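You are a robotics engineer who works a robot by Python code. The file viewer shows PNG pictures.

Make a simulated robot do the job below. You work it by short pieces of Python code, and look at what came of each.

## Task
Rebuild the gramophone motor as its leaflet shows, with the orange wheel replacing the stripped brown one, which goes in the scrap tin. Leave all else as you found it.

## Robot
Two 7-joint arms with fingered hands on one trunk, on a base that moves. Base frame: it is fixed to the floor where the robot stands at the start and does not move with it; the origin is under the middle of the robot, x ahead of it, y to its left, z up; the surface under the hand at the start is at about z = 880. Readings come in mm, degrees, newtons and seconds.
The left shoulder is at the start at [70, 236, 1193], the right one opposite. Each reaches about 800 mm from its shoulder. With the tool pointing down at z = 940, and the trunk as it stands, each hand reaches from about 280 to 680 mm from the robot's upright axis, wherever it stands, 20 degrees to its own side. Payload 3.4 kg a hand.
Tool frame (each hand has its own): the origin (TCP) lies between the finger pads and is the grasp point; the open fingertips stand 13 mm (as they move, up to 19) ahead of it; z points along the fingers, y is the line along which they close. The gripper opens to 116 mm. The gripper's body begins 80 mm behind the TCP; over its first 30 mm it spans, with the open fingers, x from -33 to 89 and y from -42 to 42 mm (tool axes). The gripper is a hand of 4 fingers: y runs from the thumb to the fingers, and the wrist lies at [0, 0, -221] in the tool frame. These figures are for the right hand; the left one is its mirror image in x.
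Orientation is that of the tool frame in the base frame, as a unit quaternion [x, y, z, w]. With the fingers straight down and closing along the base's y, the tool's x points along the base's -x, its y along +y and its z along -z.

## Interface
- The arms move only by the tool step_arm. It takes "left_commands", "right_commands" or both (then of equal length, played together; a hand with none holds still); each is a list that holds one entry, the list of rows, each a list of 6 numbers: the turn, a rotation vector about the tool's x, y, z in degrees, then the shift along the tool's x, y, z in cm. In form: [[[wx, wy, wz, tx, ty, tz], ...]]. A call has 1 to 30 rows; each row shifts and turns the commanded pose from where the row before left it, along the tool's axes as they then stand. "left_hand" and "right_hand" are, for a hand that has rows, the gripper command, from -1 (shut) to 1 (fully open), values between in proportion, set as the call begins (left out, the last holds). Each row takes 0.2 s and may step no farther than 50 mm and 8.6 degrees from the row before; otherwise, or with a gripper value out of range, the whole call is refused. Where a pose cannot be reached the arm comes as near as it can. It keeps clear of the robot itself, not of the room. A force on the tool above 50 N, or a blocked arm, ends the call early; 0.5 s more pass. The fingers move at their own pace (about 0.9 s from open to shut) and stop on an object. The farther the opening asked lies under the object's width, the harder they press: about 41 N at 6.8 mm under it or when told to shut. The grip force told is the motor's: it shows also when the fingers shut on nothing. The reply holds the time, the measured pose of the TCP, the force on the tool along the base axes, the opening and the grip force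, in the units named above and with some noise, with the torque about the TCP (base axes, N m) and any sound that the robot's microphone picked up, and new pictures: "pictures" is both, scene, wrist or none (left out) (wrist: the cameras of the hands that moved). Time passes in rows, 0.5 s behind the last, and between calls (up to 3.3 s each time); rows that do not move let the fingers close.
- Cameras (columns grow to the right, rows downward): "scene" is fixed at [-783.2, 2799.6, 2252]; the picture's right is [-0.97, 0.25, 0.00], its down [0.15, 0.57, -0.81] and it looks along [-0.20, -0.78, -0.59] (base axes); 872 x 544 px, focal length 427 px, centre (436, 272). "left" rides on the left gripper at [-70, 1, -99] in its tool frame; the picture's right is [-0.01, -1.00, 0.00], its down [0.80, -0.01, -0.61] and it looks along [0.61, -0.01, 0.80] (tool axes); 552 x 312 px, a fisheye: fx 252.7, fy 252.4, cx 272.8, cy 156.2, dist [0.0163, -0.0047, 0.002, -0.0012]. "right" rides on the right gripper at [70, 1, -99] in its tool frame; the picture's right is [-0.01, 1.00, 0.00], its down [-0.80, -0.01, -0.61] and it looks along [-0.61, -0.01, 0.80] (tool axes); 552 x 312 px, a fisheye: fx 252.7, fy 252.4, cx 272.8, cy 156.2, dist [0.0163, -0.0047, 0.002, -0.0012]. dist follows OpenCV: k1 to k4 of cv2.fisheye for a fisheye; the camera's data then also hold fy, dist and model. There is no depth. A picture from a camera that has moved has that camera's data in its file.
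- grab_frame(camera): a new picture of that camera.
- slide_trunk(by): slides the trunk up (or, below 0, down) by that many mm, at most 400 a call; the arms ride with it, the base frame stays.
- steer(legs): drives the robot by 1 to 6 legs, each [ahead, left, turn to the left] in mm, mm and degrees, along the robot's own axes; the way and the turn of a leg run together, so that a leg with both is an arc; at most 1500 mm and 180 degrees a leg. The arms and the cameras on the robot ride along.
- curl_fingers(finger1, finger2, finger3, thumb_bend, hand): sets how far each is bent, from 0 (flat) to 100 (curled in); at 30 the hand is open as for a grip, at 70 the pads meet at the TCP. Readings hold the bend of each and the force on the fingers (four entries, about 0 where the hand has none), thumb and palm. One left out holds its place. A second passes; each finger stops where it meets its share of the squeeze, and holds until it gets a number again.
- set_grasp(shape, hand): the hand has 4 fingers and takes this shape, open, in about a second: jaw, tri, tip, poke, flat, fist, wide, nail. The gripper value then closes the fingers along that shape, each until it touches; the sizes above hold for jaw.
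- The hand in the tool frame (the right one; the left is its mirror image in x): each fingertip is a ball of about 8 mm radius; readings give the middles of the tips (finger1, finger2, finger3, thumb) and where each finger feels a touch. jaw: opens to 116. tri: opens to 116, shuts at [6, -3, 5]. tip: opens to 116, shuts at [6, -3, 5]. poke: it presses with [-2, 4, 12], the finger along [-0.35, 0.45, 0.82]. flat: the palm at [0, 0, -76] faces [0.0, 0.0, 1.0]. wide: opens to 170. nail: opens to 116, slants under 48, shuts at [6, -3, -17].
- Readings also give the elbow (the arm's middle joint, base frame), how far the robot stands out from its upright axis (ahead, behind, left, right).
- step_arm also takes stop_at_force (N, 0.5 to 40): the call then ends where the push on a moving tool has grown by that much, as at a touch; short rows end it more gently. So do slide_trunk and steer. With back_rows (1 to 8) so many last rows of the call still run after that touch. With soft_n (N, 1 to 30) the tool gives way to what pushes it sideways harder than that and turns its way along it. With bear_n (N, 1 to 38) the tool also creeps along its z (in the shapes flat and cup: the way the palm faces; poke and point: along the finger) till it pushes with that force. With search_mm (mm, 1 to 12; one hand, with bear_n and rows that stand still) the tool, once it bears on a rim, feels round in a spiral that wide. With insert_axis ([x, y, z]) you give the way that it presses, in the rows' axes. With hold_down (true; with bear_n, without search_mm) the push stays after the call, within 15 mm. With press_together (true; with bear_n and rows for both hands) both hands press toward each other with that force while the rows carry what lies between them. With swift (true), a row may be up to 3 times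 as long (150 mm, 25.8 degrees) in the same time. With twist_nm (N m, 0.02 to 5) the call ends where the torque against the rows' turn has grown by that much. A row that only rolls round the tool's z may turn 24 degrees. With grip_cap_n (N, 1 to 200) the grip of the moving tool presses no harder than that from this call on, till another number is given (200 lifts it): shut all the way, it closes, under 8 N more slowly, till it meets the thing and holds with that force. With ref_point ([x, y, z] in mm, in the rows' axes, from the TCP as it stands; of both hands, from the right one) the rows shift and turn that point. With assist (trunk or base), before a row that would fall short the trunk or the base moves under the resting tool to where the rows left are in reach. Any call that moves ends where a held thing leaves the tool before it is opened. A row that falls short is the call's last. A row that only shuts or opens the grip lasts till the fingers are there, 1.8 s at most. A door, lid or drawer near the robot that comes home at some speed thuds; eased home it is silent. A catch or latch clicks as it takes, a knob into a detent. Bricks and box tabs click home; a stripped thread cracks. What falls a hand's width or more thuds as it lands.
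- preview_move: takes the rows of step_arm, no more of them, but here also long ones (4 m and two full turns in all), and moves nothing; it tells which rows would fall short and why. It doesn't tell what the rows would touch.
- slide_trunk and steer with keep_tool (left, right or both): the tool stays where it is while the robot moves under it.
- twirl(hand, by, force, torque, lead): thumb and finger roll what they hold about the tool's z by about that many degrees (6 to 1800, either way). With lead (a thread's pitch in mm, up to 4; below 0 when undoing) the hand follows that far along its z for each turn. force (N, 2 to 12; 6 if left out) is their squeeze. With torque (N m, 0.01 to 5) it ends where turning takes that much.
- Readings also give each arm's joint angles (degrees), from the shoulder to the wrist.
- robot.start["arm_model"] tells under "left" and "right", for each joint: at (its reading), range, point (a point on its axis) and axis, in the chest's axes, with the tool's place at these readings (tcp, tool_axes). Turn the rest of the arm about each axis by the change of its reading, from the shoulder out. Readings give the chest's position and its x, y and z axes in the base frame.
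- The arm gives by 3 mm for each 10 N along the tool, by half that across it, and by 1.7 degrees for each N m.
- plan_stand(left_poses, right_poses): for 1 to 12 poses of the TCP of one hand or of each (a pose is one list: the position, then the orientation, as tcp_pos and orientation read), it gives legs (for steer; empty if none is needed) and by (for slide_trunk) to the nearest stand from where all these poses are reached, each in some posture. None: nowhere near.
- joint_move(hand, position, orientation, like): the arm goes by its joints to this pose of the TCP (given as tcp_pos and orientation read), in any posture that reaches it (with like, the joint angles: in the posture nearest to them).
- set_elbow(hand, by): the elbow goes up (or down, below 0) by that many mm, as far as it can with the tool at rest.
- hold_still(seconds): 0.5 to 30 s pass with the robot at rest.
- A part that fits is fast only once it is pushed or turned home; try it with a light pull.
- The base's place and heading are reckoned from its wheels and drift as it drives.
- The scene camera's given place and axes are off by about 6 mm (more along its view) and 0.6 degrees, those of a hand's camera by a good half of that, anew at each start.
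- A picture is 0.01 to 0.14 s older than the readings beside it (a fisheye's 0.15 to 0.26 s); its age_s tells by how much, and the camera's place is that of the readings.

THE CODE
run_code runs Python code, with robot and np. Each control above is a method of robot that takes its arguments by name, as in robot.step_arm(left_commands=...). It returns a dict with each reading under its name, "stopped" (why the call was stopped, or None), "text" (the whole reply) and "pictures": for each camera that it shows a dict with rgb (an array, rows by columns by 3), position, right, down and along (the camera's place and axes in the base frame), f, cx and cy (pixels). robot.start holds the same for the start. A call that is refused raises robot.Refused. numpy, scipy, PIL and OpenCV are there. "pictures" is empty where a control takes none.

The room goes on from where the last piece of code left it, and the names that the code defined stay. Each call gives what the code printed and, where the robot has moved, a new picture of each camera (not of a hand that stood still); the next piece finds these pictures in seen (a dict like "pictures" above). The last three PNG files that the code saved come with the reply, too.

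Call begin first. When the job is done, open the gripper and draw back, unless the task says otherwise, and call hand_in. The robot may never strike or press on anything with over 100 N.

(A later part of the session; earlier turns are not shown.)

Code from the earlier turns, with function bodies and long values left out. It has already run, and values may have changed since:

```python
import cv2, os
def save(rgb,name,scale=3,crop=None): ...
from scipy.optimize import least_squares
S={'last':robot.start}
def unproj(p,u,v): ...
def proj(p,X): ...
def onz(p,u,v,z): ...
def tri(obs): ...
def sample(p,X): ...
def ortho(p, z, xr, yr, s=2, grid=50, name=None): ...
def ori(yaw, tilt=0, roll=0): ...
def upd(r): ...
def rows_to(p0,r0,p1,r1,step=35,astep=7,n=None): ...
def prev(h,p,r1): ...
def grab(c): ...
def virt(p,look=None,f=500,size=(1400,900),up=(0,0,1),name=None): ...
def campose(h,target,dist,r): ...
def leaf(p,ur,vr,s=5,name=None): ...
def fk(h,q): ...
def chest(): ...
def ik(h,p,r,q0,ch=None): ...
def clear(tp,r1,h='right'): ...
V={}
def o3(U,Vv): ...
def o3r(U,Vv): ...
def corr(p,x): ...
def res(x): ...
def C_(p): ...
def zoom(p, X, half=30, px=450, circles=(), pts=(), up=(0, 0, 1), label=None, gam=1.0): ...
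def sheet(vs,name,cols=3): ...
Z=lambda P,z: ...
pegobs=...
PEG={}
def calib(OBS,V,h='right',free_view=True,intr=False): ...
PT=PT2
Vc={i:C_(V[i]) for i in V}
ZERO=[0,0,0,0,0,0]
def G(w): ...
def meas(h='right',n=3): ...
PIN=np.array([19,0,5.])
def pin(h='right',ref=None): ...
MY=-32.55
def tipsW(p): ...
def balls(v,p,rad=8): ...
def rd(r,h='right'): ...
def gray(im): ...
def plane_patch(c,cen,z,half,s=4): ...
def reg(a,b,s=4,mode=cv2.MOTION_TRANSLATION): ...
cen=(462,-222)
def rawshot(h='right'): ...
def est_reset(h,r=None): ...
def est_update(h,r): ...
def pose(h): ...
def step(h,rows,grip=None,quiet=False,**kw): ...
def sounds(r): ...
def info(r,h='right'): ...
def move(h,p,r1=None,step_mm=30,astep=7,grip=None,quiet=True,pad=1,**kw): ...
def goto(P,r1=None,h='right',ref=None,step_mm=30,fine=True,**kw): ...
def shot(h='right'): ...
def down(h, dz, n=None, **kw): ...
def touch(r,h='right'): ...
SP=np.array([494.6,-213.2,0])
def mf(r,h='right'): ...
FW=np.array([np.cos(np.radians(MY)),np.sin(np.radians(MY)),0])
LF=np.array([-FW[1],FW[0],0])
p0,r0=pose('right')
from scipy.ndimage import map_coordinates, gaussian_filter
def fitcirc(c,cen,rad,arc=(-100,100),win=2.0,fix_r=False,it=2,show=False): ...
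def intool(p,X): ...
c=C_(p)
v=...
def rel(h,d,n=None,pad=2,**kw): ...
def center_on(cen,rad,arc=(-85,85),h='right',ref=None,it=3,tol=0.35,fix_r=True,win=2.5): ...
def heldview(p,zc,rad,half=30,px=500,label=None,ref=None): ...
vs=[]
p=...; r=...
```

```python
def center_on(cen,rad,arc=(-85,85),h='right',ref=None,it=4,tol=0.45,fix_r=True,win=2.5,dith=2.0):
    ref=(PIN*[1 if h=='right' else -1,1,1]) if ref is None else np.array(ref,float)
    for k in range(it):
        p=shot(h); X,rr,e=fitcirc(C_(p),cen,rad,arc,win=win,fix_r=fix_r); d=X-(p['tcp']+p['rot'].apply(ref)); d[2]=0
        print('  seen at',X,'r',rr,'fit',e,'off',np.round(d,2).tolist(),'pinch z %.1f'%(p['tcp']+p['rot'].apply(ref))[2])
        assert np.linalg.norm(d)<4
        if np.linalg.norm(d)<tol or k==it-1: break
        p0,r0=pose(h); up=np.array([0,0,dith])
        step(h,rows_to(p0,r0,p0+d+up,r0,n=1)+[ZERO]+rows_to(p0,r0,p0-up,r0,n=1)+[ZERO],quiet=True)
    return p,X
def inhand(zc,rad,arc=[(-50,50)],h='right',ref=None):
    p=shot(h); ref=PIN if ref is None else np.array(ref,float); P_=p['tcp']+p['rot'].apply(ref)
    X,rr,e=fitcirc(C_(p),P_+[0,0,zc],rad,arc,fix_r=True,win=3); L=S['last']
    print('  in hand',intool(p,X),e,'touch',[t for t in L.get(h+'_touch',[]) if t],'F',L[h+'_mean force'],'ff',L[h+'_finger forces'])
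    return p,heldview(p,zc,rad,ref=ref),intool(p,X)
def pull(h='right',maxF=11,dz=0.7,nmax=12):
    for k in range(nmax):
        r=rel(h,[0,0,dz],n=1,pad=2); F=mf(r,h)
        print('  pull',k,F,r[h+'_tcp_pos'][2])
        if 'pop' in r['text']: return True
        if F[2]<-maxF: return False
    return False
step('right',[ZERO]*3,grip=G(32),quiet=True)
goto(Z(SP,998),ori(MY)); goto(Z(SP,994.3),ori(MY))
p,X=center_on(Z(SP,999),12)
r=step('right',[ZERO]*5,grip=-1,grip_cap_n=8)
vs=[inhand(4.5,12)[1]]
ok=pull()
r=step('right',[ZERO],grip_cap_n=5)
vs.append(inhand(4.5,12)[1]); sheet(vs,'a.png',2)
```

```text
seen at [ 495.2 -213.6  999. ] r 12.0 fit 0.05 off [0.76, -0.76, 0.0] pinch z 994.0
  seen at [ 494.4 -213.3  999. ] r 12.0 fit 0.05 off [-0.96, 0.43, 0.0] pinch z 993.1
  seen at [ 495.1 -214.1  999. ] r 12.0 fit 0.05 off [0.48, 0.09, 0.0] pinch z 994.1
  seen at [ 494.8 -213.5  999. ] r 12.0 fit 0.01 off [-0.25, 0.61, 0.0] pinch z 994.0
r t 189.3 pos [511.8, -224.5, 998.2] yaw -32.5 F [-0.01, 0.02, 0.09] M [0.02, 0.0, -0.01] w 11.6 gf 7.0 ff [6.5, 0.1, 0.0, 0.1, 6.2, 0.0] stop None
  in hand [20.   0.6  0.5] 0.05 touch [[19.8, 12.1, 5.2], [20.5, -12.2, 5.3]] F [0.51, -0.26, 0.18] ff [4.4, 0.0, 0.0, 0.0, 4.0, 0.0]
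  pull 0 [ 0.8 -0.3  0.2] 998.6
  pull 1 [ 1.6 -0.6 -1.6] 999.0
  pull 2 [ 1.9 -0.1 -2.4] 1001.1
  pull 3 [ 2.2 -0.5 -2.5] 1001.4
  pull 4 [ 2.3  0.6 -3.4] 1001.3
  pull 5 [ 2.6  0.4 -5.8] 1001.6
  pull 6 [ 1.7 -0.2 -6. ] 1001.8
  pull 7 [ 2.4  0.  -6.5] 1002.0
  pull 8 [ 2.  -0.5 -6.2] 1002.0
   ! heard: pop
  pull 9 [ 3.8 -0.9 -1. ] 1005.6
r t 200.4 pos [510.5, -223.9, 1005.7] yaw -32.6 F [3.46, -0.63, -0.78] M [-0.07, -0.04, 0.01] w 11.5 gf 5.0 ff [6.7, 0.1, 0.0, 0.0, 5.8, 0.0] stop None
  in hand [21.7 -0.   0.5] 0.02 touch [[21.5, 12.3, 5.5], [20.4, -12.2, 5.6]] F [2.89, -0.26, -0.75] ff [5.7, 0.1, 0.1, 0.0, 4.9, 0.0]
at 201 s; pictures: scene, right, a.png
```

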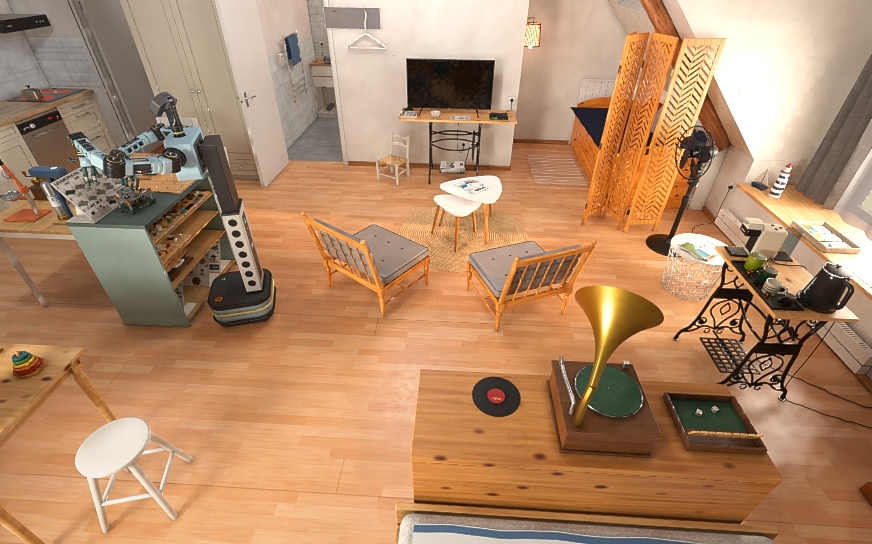

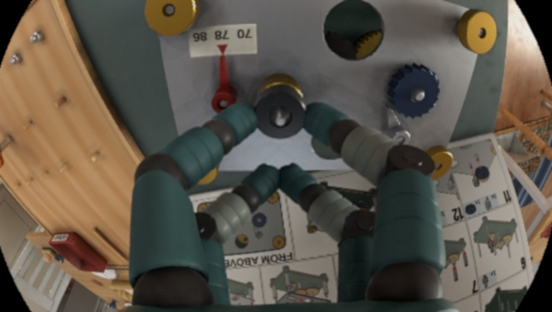

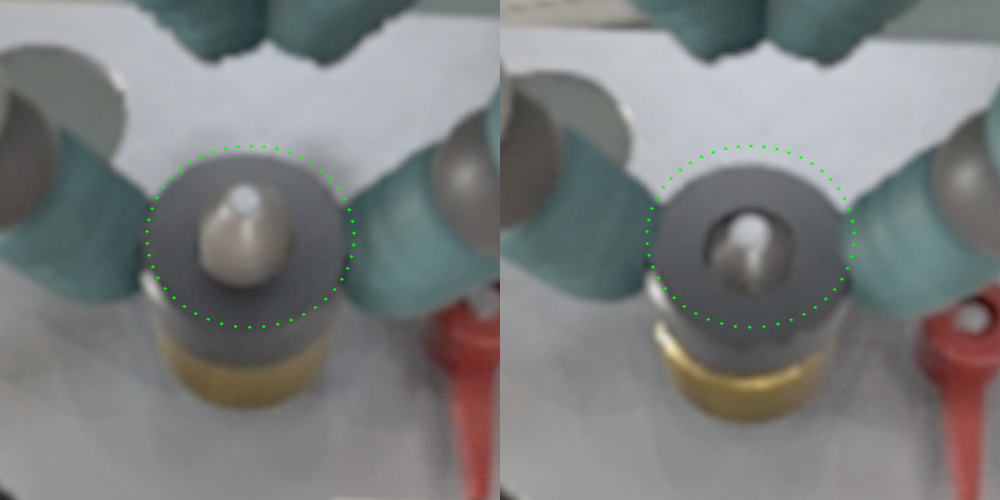

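```python
r=step('right',[ZERO]*4,grip_cap_n=2.5); print(r['right_touch'])
vs=[inhand(3,12)[1]]
for k in range(2):
    r=rel('right',FW*0.5,n=1); print(mf(r))
    vs.append(inhand(3,12)[1])
sheet(vs,'a.png',3)
```

```text
r t 202.3 pos [511.0, -224.0, 1005.6] yaw -32.6 F [2.67, -0.78, -0.73] M [0.04, -0.04, -0.02] w 12.3 gf 2.3 ff [3.7, 0.0, 0.1, 0.0, 2.9, 0.0] stop None
[[20.4, 11.8, 5.0], None, None, [20.1, -12.2, 4.8]]
  in hand [20.2  0.5  2. ] 0.04 touch [[20.9, 11.6, 5.6], [20.5, -12.2, 4.5]] F [2.28, -1.01, -0.44] ff [3.7, 0.0, 0.0, 0.0, 3.0, 0.0]
[ 1.3 -0.4 -0.2]
  in hand [20.6  0.4  2. ] 0.02 touch [[20.9, 11.7, 5.6], [21.0, -12.1, 5.1]] F [1.09, 0.0, -0.31] ff [3.0, 0.0, 0.0, 0.1, 2.9, 0.0]
[ 0.4 -0.  -0.2]
  in hand [21.   0.3  2. ] 0.01 touch [[21.6, 12.8, 4.3], [20.6, -13.0, 4.5]] F [0.22, -0.04, -0.31] ff [3.2, 0.0, 0.0, 0.0, 2.9, 0.1]
at 206 s; pictures: scene, a.png
```

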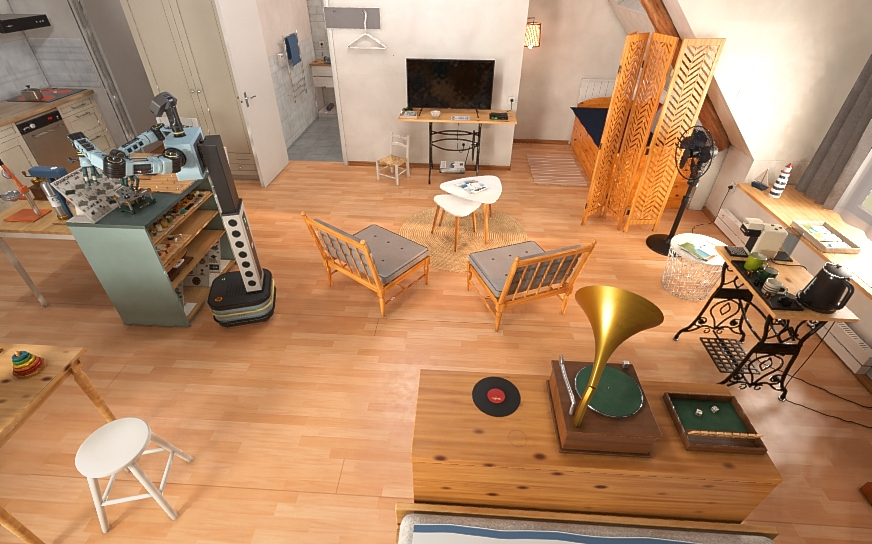

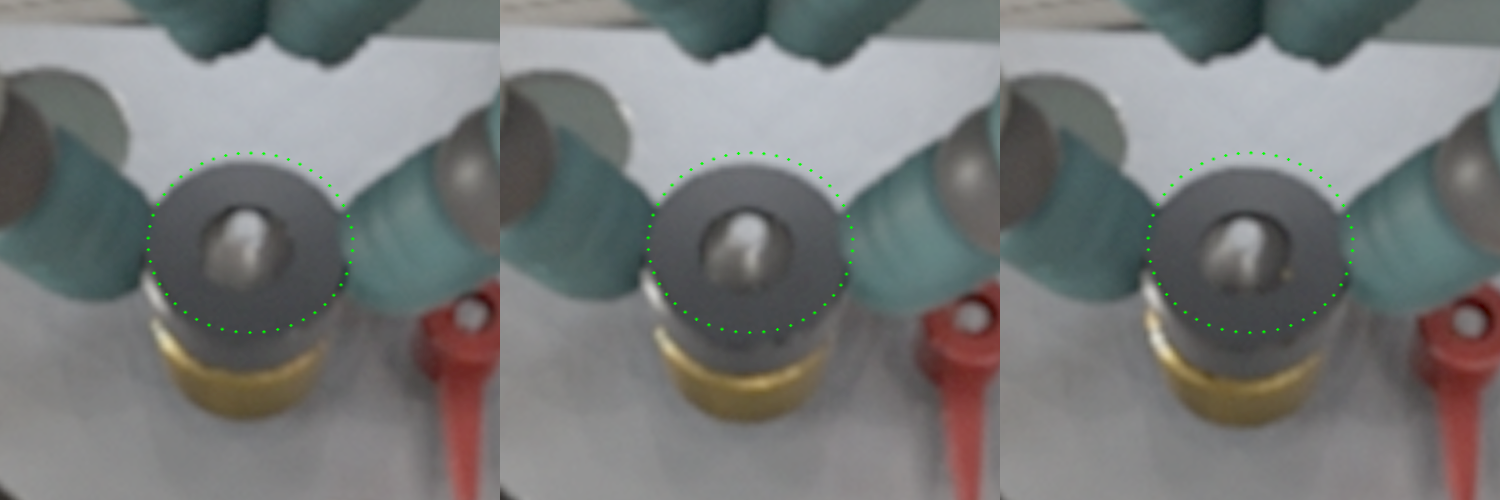

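```python
vs=[]
for k in range(3):
    r=rel('right',[0,0,3.5],n=2); print(mf(r))
    p,v,x=inhand(3,12); vs.append(v)
    F=mf(r); 
    if np.linalg.norm(F[:2])>0.9: rel('right',[F[0]*0.35,F[1]*0.35,0],n=1)
    if x[0]>23: break
sheet(vs,'a.png',3)
```

```text
[ 1.  -0.2 -0.4]
  in hand [20.8  0.4  2. ] 0.03 touch [[21.3, 12.0, 5.0], [20.9, -12.4, 4.9]] F [0.98, 0.17, -0.43] ff [3.1, 0.0, 0.1, 0.0, 2.8, 0.1]
[ 0.4  0.1 -0.1]
  in hand [21.   0.3  2. ] 0.03 touch [[21.6, 12.4, 4.5], [21.0, -12.1, 5.2]] F [0.01, 0.19, -0.19] ff [2.4, 0.0, 0.0, 0.1, 2.4, 0.1]
[-0.1 -0.1 -0.3]
  in hand [21.2  0.3  2. ] 0.04 touch [[20.6, 11.7, 5.0], [21.1, -12.0, 5.8]] F [0.24, 0.03, -0.52] ff [2.3, 0.0, 0.0, 0.0, 2.5, 0.1]
at 213 s; pictures: scene, right, a.png
```

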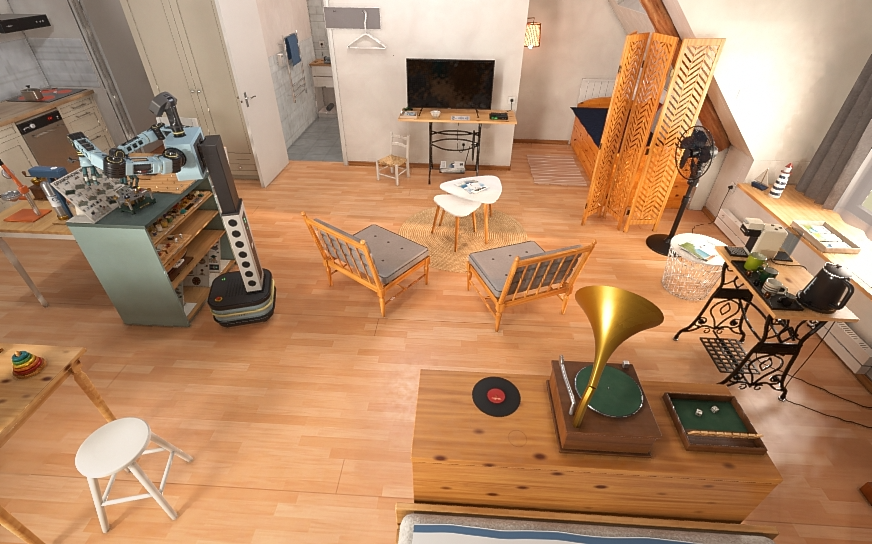

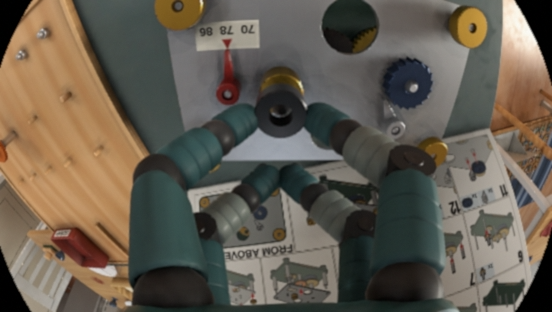

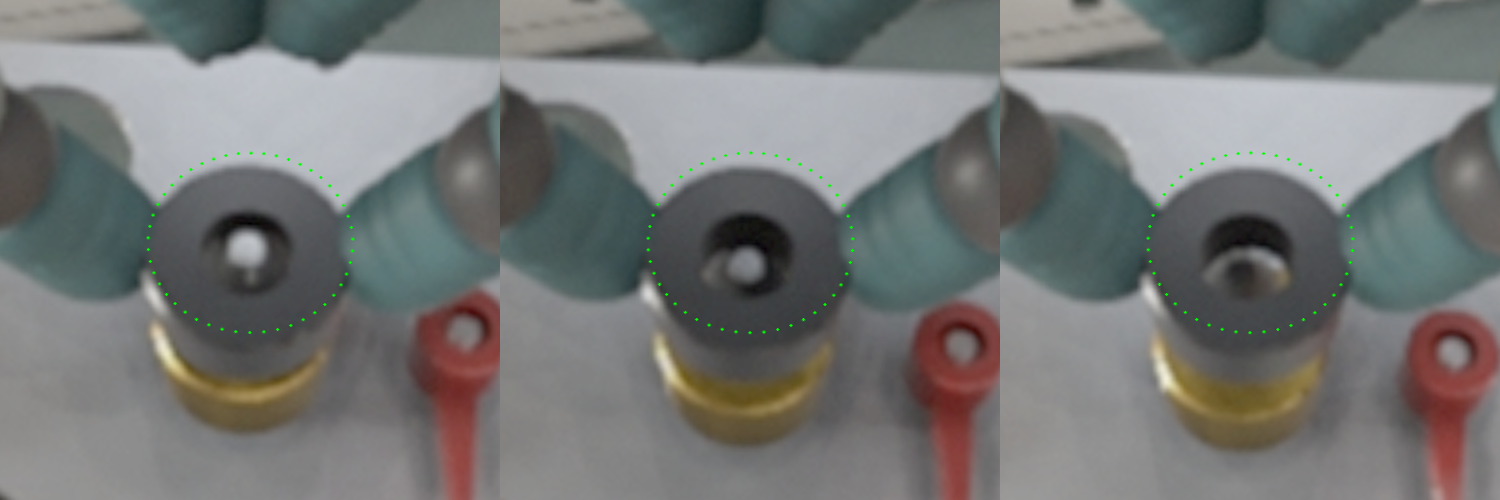

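```python
for n,o in pegobs.items():
    X,e=tri([(Vc[i],*o3(u,v)) for i,u,v in o]); PEG[n]=X; print(n,X,e)
rel('right',[0,0,14],n=3,pad=0)
HR=np.array([21,0.3,5])
goto([400,-390,1020],ori(-18),ref=HR,fine=False,pad=0,step_mm=25)
goto(Z(PEG['A1'],940),ori(-18),ref=HR,step_mm=20)
p,v,x=inhand(3,12); c=C_(p)
v2=zoom(c,Z(PEG['A1'],897),25,700,[(Z(PEG['A1'],889),4,(0,255,255))],[PEG['A1']],gam=1.3)
v=heldview(p,3,12,px=700); sheet([v,v2],'a.png',2); V['A1a']=p
```

```text
A1 [ 382.5 -430.2  904.1] [0.8, 0.9, 1.7]
A2 [ 354.5 -515.7  903.6] [0.5, 0.9, 0.9]
A4 [ 303.4 -674.8  909.9] [1.9, 1.3]
B1 [ 460.5 -454.2  901.3] [0.3, 0.4]
B2 [ 435.9 -525.4  905. ] [1.3, 1.0, 0.6]
B3 [ 418.2 -585.9  901.8] [1.7, 1.3, 1.8]
B4 [ 398.7 -643.6  904.2] [0.8, 0.6]
B5 [ 379.7 -702.4  904.6] [1.2, 0.9]
  in hand [21.6  0.1  2. ] 0.04 touch [[21.2, 12.0, 5.7], [20.8, -12.0, 4.5]] F [-0.26, 0.18, -0.34] ff [2.5, 0.1, 0.0, 0.0, 2.7, 0.0]
at 220 s; pictures: scene, right, a.png
```

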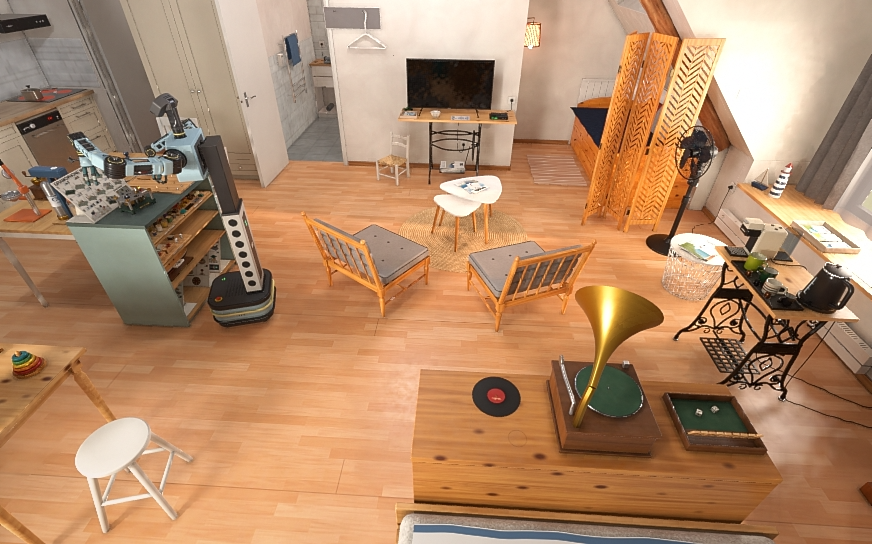

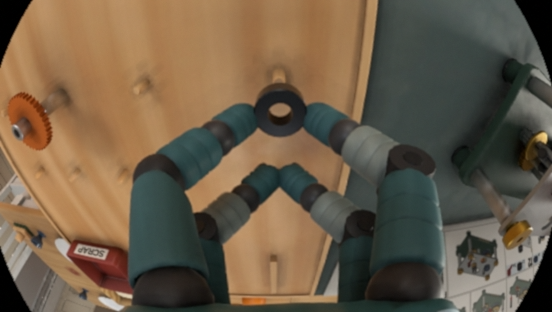

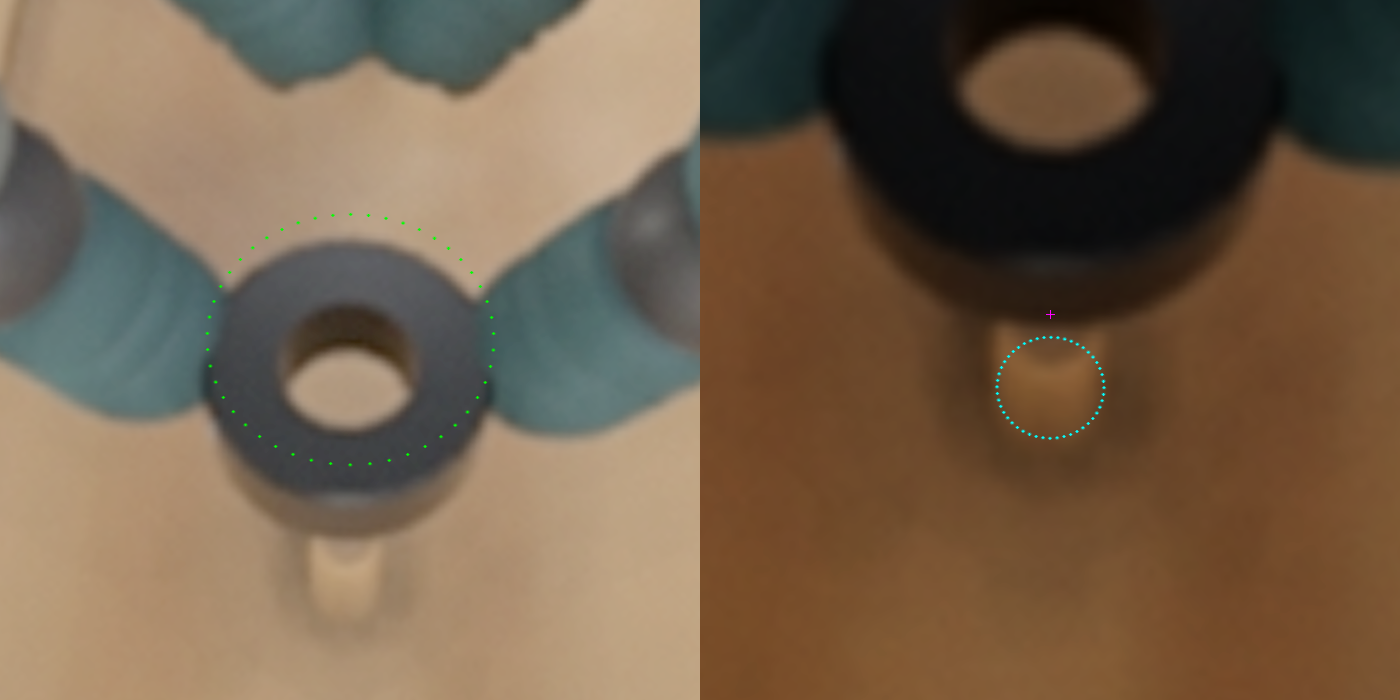

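```python
HR=np.array([21.3,0.2,5])
goto(Z(PEG['A1'],918),ori(-18),ref=HR,step_mm=12)
r=down('right',26,n=13,stop_at_force=2); print(pin(),r.get('right_touch'))
p,v,x=inhand(3,12); sheet([v],'a.png',1)
```

```text
r t 224.4 pos [404.4, -437.1, 902.8] yaw -17.8 F [-0.1, 0.1, -0.9] M [0.01, 0.05, -0.03] w 12.4 gf 1.9 ff [2.5, 0.1, 0.1, 0.0, 2.5, 0.0] stop stopped in row 12 (right hand): the force on the tool changed by as much as was asked; the commanded pose now lies on the row's line, as far along as the tool got
   ! stopped in row 12 (right hand): the force on the tool changed by as much as was asked; the commanded pose now lies on the row's line, as far along as the tool got
[ 386.3 -431.3  897.7] [[21.0, 11.2, 5.4], None, None, [20.5, -11.6, 4.9]]
  in hand [21.7  0.4  2. ] 0.12 touch [[21.2, 11.0, 4.7], [20.5, -12.6, 5.2]] F [0.11, -0.1, 0.17] ff [2.4, 0.0, 0.0, 0.1, 2.4, 0.0]
at 225 s; pictures: scene, right, a.png
```

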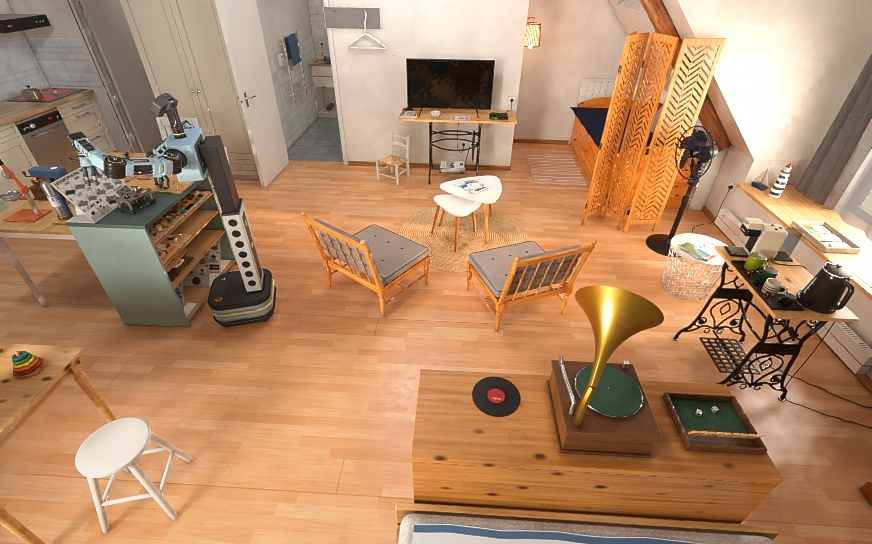

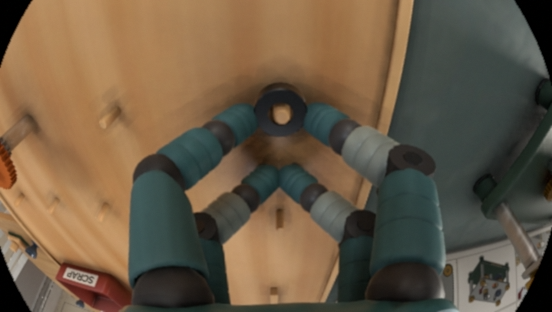

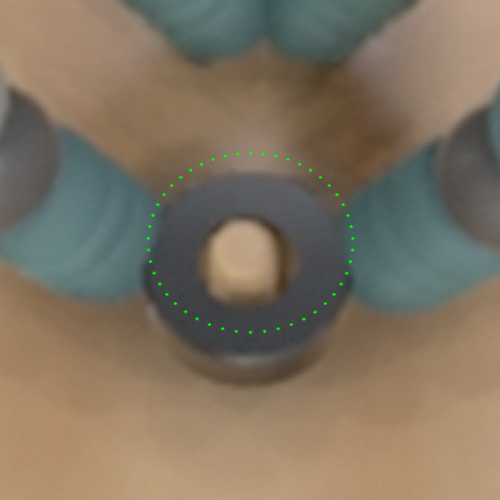

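```python
r=step('right',[ZERO]*3,grip=G(40))
rel('right',[0,0,20],n=3)
p=shot(); V['collar_peg']=p; print(fitcirc(C_(p),Z(PEG['A1'],899),12,(-85,85)))
vs=[zoom(C_(p),Z(PEG['A1'],897),25,450,[(Z(PEG['A1'],899),12,(0,255,255))],gam=1)]
goto([420,-490,985],ori(-18),fine=False)
step('right',[ZERO]*2,grip=1,quiet=True)
PV=[]
for (P_,yaw) in [([440,-490,965],-18),([420,-590,985],-18),([425,-530,985],-108)]:
    goto(P_,ori(yaw)); PV.append(shot())
for p in PV:
    for n in ['A2','B1','B2','B3','B4']:
        vs.append(zoom(C_(p),Z(PEG[n],897),18,300,[(Z(PEG[n],889),3,(0,255,255))],[Z(PEG[n],905)],gam=1.3,label=n))
sheet(vs[:1],'b.png',1); sheet(vs[1:],'a.png',5)
```

```text
r t 226.4 pos [404.4, -437.0, 902.8] yaw -17.8 F [0.11, 0.13, 0.1] M [0.01, 0.01, 0.0] w 39.8 gf 0.1 ff [0.0, 0.1, 0.0, 0.1, 0.1, 0.0] stop None
(array([ 380.7, -430.4,  899. ]), 12.06, 0.04)
at 239 s; pictures: scene, right, b.png, a.png
```

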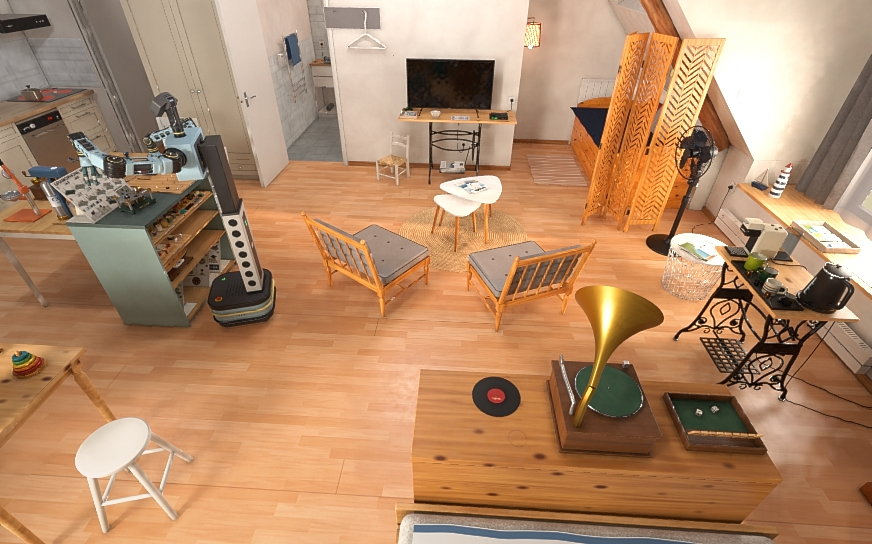

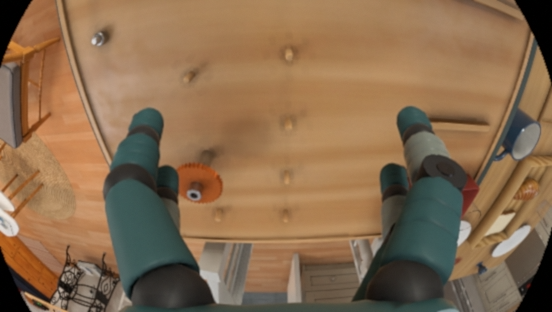

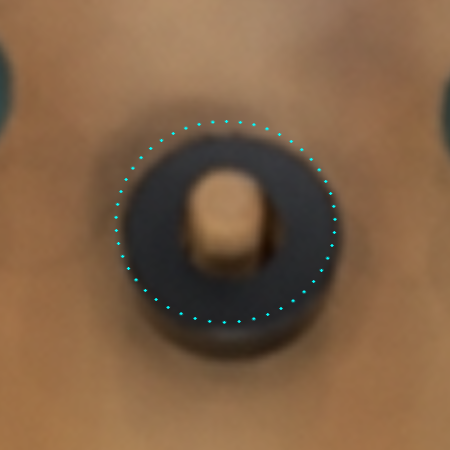

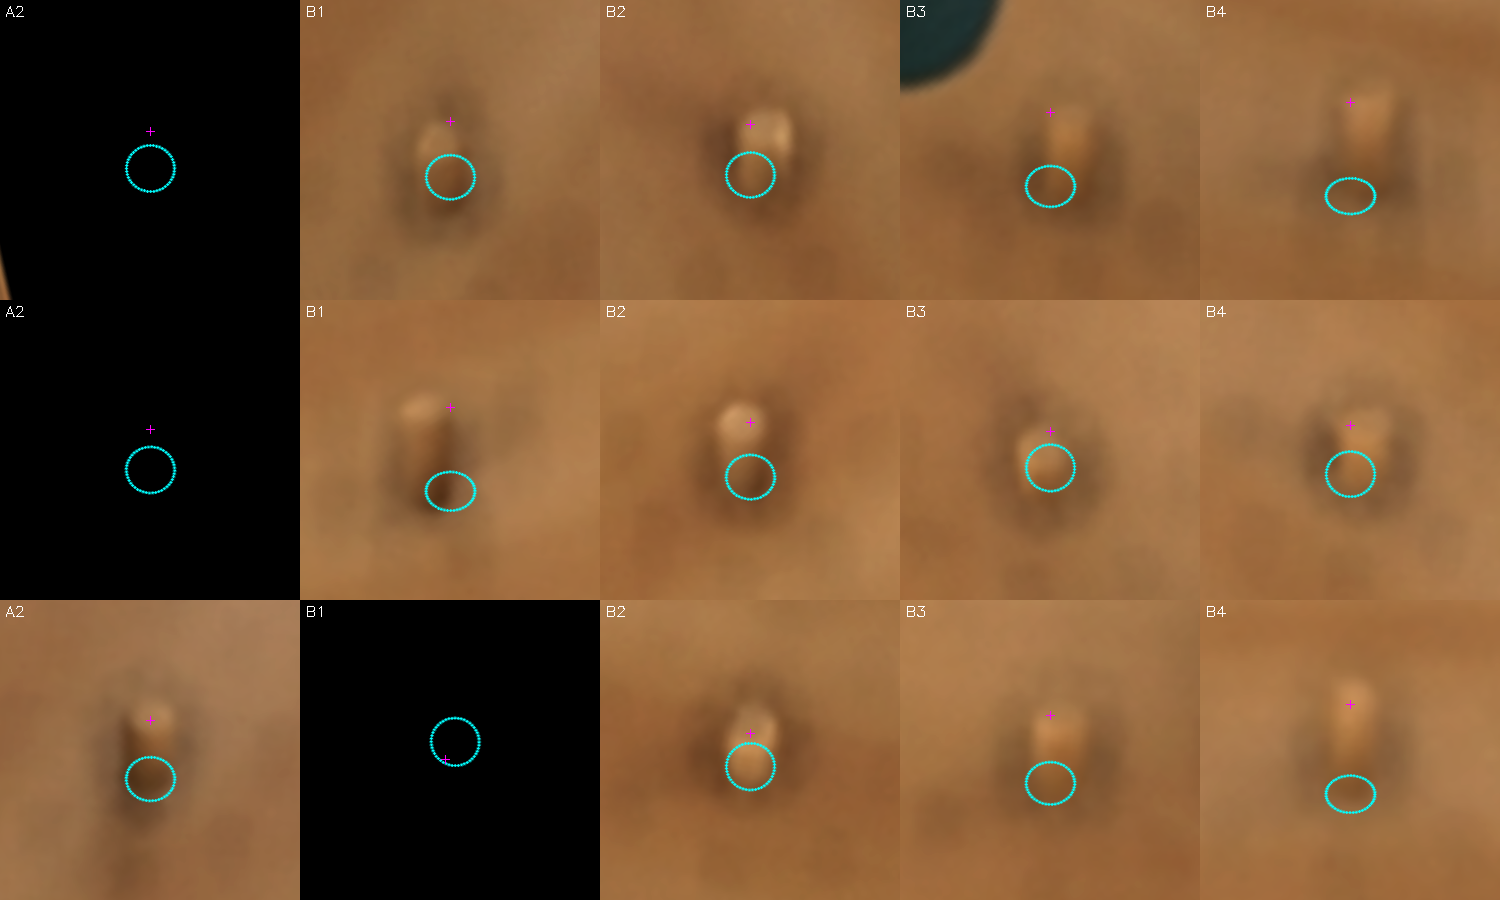

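```python
goto([400,-440,990],ori(-18),fine=False)
step('right',[ZERO]*3,grip=G(24),quiet=True)
def tshow(p,name=None):
    # picture unprojected on the plane x=19 of the tool (y right-to-left, z down), 5 px/mm
    c=C_(p); ys=np.arange(90,-90,-0.25); zs=np.arange(-90,25,0.25)
    X=np.stack(np.broadcast_arrays(19.,ys[None,:],zs[:,None]),-1); W=p['tcp']+p['rot'].apply(X.reshape(-1,3))
    im=np.ascontiguousarray(sample(c,W.reshape(X.shape)))
    for y in range(-80,81,20):
        for z in range(-80,21,20): cv2.drawMarker(im,(int((90-y)*4),int((z+90)*4)),(255,255,0),cv2.MARKER_CROSS,5,1)
    return im
ims=[]
p=shot(); ims.append(tshow(p)); print(S['last']['right_bend'],p['tips'].tolist())
for kw in [dict(finger2=0,finger3=0),dict(finger1=66,thumb_bend=66),dict(finger1=62,thumb_bend=62),dict(finger1=70,thumb_bend=70)]:
    r=upd(robot.curl_fingers(hand='right',**kw)); sounds(r); print(kw,r['right_bend'],r['right_fingertips'],r['right_grip_width'],r['right_finger forces'])
    if len(ims)<3: p=shot(); ims.append(tshow(p))
r=step('right',[[0,0,0,0,0,-0.5],ZERO]); print(r['right_bend'],r['right_fingertips'])
ims.append(tshow(shot()))
sheet(ims,'a.png',2)
```

```text
[61.0, 62.0, 61.0, 62.0] [[18.7, 20.3, 5.0], [-18.6, 20.2, 4.6], [-18.5, -19.3, 4.9], [18.3, -20.5, 4.9]]
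{'finger2': 0, 'finger3': 0} [61.0, 56.0, 55.0, 62.0] [[18.7, 20.3, 5.0], [-19.0, 27.8, 7.0], [-19.4, -28.5, 7.5], [18.3, -20.5, 4.9]] 25.5 [0.1, 0.0, 0.1, 0.0, 0.0, 0.0]
{'finger1': 66, 'thumb_bend': 66} [63.0, 47.0, 45.0, 64.0] [[19.9, 18.2, 4.7], [-18.5, 41.9, 7.1], [-19.5, -44.0, 6.8], [17.8, -16.5, 5.0]] 19.6 [0.0, 0.0, 0.0, 0.0, 0.0, 0.1]
{'finger1': 62, 'thumb_bend': 62} [62.0, 37.0, 36.0, 62.0] [[18.8, 19.1, 5.4], [-19.0, 54.8, 4.9], [-19.4, -58.2, 4.8], [18.4, -19.7, 4.1]] 23.8 [0.0, 0.0, 0.0, 0.0, 0.0, 0.1]
{'finger1': 70, 'thumb_bend': 70} [64.0, 31.0, 28.0, 64.0] [[19.2, 16.9, 5.0], [-18.8, 65.6, 2.3], [-18.7, -68.0, 2.2], [18.6, -15.7, 4.4]] 18.0 [0.1, 0.0, 0.0, 0.0, 0.0, 0.0]
r t 252.6 pos [418.8, -445.5, 999.6] yaw -18.2 F [-0.1, 0.1, -0.1] M [0.01, -0.02, 0.02] w 13.3 gf 0.0 ff [0.1, 0.0, 0.0, 0.0, 0.0, 0.0] stop None
[65.0, 23.0, 20.0, 67.0] [[19.0, 14.6, 5.6], [-18.8, 73.6, 0.3], [-19.7, -75.1, -1.5], [18.1, -14.0, 5.5]]
at 253 s; pictures: scene, right, a.png
```

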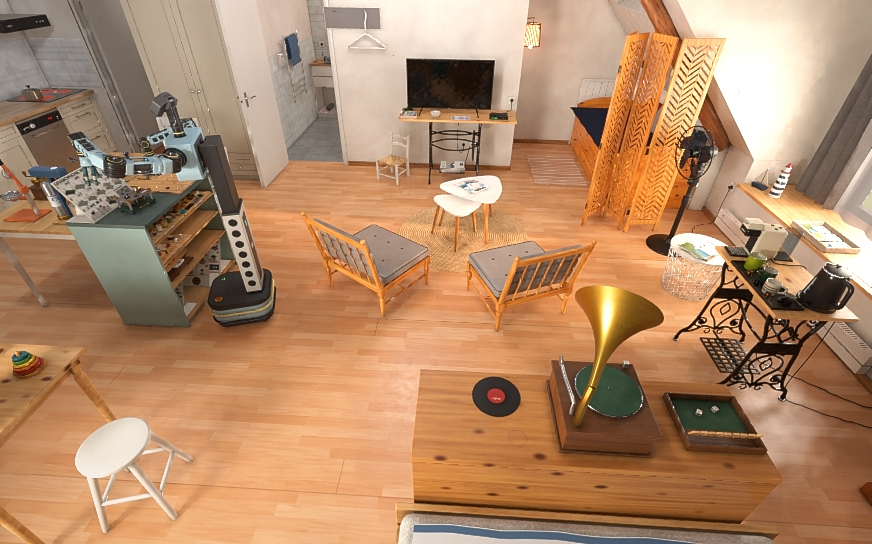

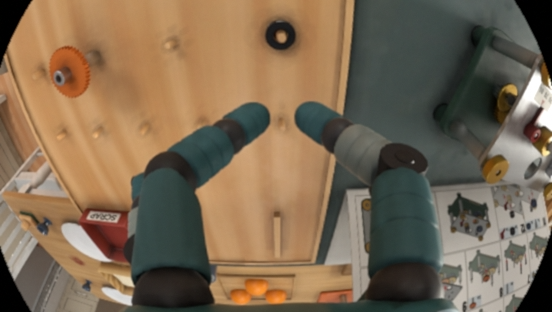

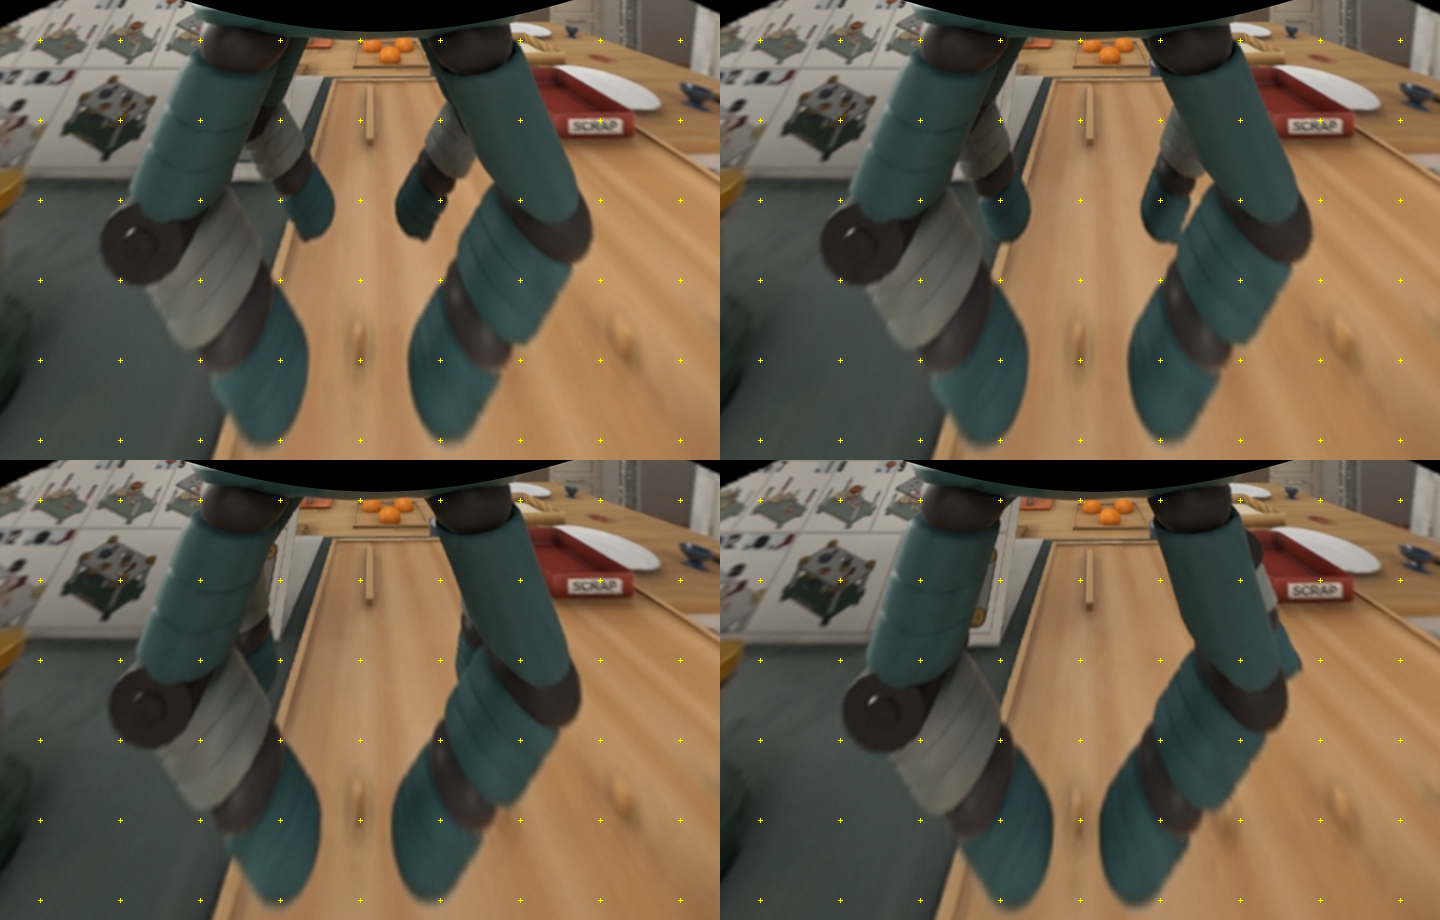

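```python
def curl(h='right',quiet=False,**kw):
    r=upd(robot.curl_fingers(hand=h,**kw)); sounds(r)
    if not quiet: print('curl',kw,r[h+'_bend'],r[h+'_fingertips'],'w',r[h+'_grip_width'],'gf',r[h+'_grip_force'],r[h+'_finger forces'])
    return r
def wait(t=1,h='right',quiet=False):
    r=upd(robot.hold_still(seconds=t)); sounds(r)
    if not quiet: print('wait',r[h+'_bend'],r[h+'_fingertips'],'gf',r[h+'_grip_force'],r[h+'_finger forces'],'F',r[h+'_mean force'],r.get(h+'_touch'))
    return r
step('right',[ZERO],grip_cap_n=8,quiet=True)
curl(finger1=56,thumb_bend=56); wait(2)
CP=np.array([380.7,-430.4,899])
goto(Z(CP,925),ori(-18)); goto(Z(CP,906),ori(-18),step_mm=10)
p,X=center_on(CP,12)
r=down('right',8.5,stop_at_force=2); print(pin())
step('right',[ZERO],grip_cap_n=5,quiet=True)
curl(finger1=72,thumb_bend=72); wait(1); wait(1); wait(1)
p,v,x=inhand(1.5,12); sheet([v],'a.png',1)
```

```text
curl {'finger1': 56, 'thumb_bend': 56} [64.0, 6.0, 1.0, 56.0] [[18.6, 16.7, 4.3], [-18.7, 87.2, -7.4], [-18.9, -91.3, -9.5], [18.0, -28.3, 4.4]] w 30.0 gf 0.1 [0.0, 0.1, 0.0, 0.0, 0.0, 0.0]
wait [56.0, 1.0, 0.0, 56.0] [[19.4, 28.6, 5.5], [-18.2, 92.2, -11.2], [-18.2, -91.7, -11.9], [18.0, -28.3, 4.4]] gf 0.2 [0.0, 0.0, 0.0, 0.0, 0.0, 0.0] F [0.13, -0.06, 0.08] None
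  seen at [ 381.5 -430.   899. ] r 12.0 fit 0.06 off [0.35, -0.21, 0.0] pinch z 905.4
r t 261.3 pos [399.2, -435.9, 902.2] yaw -18.2 F [-0.24, 0.16, 0.12] M [0.0, 0.01, 0.0] w 41.0 gf 0.1 ff [0.3, 0.0, 0.1, 0.1, 0.1, 0.1] stop None
[ 380.9 -430.2  897.4]
curl {'finger1': 72, 'thumb_bend': 72} [58.0, 1.0, 0.0, 61.0] [[18.4, 25.9, 5.4], [-18.2, 92.2, -11.2], [-18.2, -91.7, -11.9], [19.6, -24.6, 7.2]] w 36.3 gf 2.3 [0.0, 0.0, 0.0, 0.0, 4.8, 0.0]
wait [62.0, 1.0, 0.0, 61.0] [[18.4, 18.6, 4.6], [-18.2, 92.2, -11.2], [-18.2, -91.7, -11.9], [18.4, -27.0, 7.1]] gf 2.8 [0.2, 0.0, 0.0, 0.0, 4.7, 0.0] F [-0.38, -1.93, 4.75] [None, None, None, [14.8, -28.1, 16.2]]
wait [64.0, 1.0, 0.0, 61.0] [[19.9, 17.4, 5.2], [-18.2, 92.2, -11.2], [-18.2, -91.7, -11.9], [18.4, -27.0, 7.1]] gf 2.8 [1.3, 0.0, 0.0, 0.0, 4.8, 0.0] F [0.14, -0.85, 4.59] [[18.6, 9.8, 4.5], None, None, [14.7, -28.3, 15.8]]
wait [64.0, 1.0, 0.0, 61.0] [[19.9, 17.4, 5.2], [-18.2, 92.2, -11.2], [-18.2, -91.7, -11.9], [18.4, -27.0, 7.1]] gf 2.7 [1.3, 0.0, 0.0, 0.1, 4.8, 0.0] F [0.17, -0.72, 4.45] [[18.1, 10.5, 5.0], None, None, [15.0, -28.3, 15.8]]
  in hand [18.3 -1.1  3.5] 0.05 touch [[17.3, 10.0, 5.2], [14.8, -28.7, 16.0]] F [-0.07, -0.37, 4.28] ff [1.1, 0.0, 0.1, 0.0, 4.7, 0.0]
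at 267 s; pictures: scene, right, a.png
```

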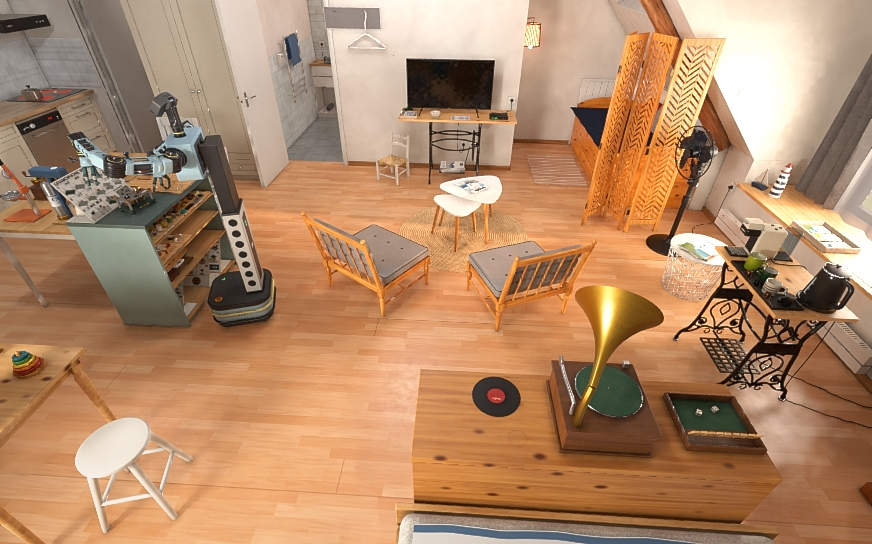

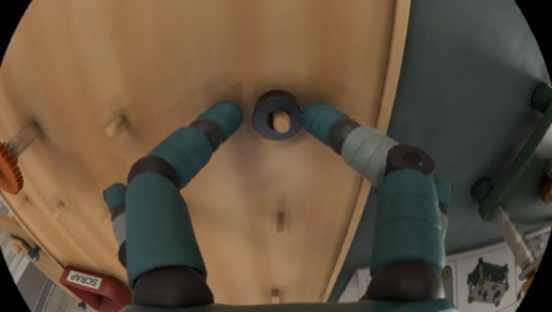

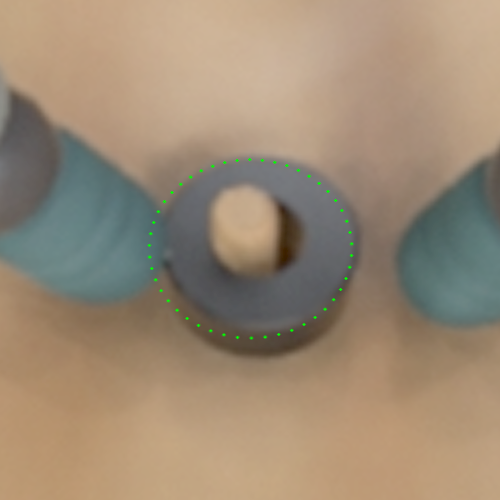

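```python
curl(finger1=56,thumb_bend=56); wait(1.5)
rel('right',[0,0,35],n=4)
step('right',[ZERO],grip_cap_n=8,quiet=True)
for b in [58,60,62,64,66,68,60]:
    curl(finger1=b,thumb_bend=b,quiet=True); wait(1)
```

```text
curl {'finger1': 56, 'thumb_bend': 56} [57.0, 1.0, 0.0, 54.0] [[18.6, 26.6, 4.6], [-18.2, 92.2, -11.2], [-18.2, -91.7, -11.9], [19.3, -36.0, 6.7]] w 47.9 gf 1.9 [0.1, 0.1, 0.0, 0.1, 4.0, 0.1]
wait [57.0, 1.0, 0.0, 54.0] [[18.6, 26.6, 4.6], [-18.2, 92.2, -11.2], [-18.2, -91.7, -11.9], [19.8, -36.1, 5.8]] gf 1.9 [0.1, 0.0, 0.0, 0.0, 3.6, 0.0] F [0.18, -0.26, 2.99] [None, None, None, [15.8, -38.7, 14.8]]
wait [57.0, 1.0, 0.0, 57.0] [[18.2, 26.7, 4.8], [-18.2, 92.2, -11.2], [-18.2, -91.7, -11.9], [18.6, -27.0, 5.0]] gf 0.1 [0.0, 0.0, 0.1, 0.0, 0.0, 0.1] F [0.18, 0.17, 0.02] None
wait [60.0, 1.0, 0.0, 60.0] [[18.9, 23.2, 5.4], [-18.2, 92.2, -11.2], [-18.2, -91.7, -11.9], [18.4, -21.9, 5.0]] gf 0.0 [0.0, 0.0, 0.0, 0.1, 0.0, 0.1] F [-0.36, 0.15, -0.05] None
wait [62.0, 1.0, 0.0, 62.0] [[19.2, 21.2, 5.6], [-18.2, 92.2, -11.2], [-18.2, -91.7, -11.9], [18.6, -19.7, 4.1]] gf 0.1 [0.0, 0.0, 0.0, 0.1, 0.0, 0.0] F [-0.09, -0.09, 0.02] None
wait [64.0, 1.0, 0.0, 64.0] [[19.1, 16.9, 4.0], [-18.2, 92.2, -11.2], [-18.2, -91.7, -11.9], [19.0, -16.8, 5.2]] gf 0.0 [0.0, 0.1, 0.1, 0.0, 0.0, 0.1] F [-0.06, -0.12, 0.0] None
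wait [66.0, 1.0, 0.0, 66.0] [[19.1, 14.5, 3.3], [-18.2, 92.2, -11.2], [-18.2, -91.7, -11.9], [19.7, -14.1, 5.5]] gf 0.0 [0.1, 0.0, 0.0, 0.1, 0.0, 0.1] F [0.06, -0.01, -0.34] None
wait [68.0, 1.0, 0.0, 68.0] [[19.0, 10.8, 3.6], [-18.2, 92.2, -11.2], [-18.2, -91.7, -11.9], [18.9, -11.2, 4.6]] gf 0.0 [0.0, 0.1, 0.0, 0.0, 0.0, 0.0] F [0.05, -0.02, 0.0] None
wait [60.0, 1.0, 0.0, 60.0] [[19.0, 21.4, 4.3], [-18.2, 92.2, -11.2], [-18.2, -91.7, -11.9], [19.0, -23.1, 4.5]] gf 0.0 [0.0, 0.1, 0.0, 0.0, 0.0, 0.0] F [-0.01, -0.12, -0.22] None
at 285 s; pictures: scene, right
```

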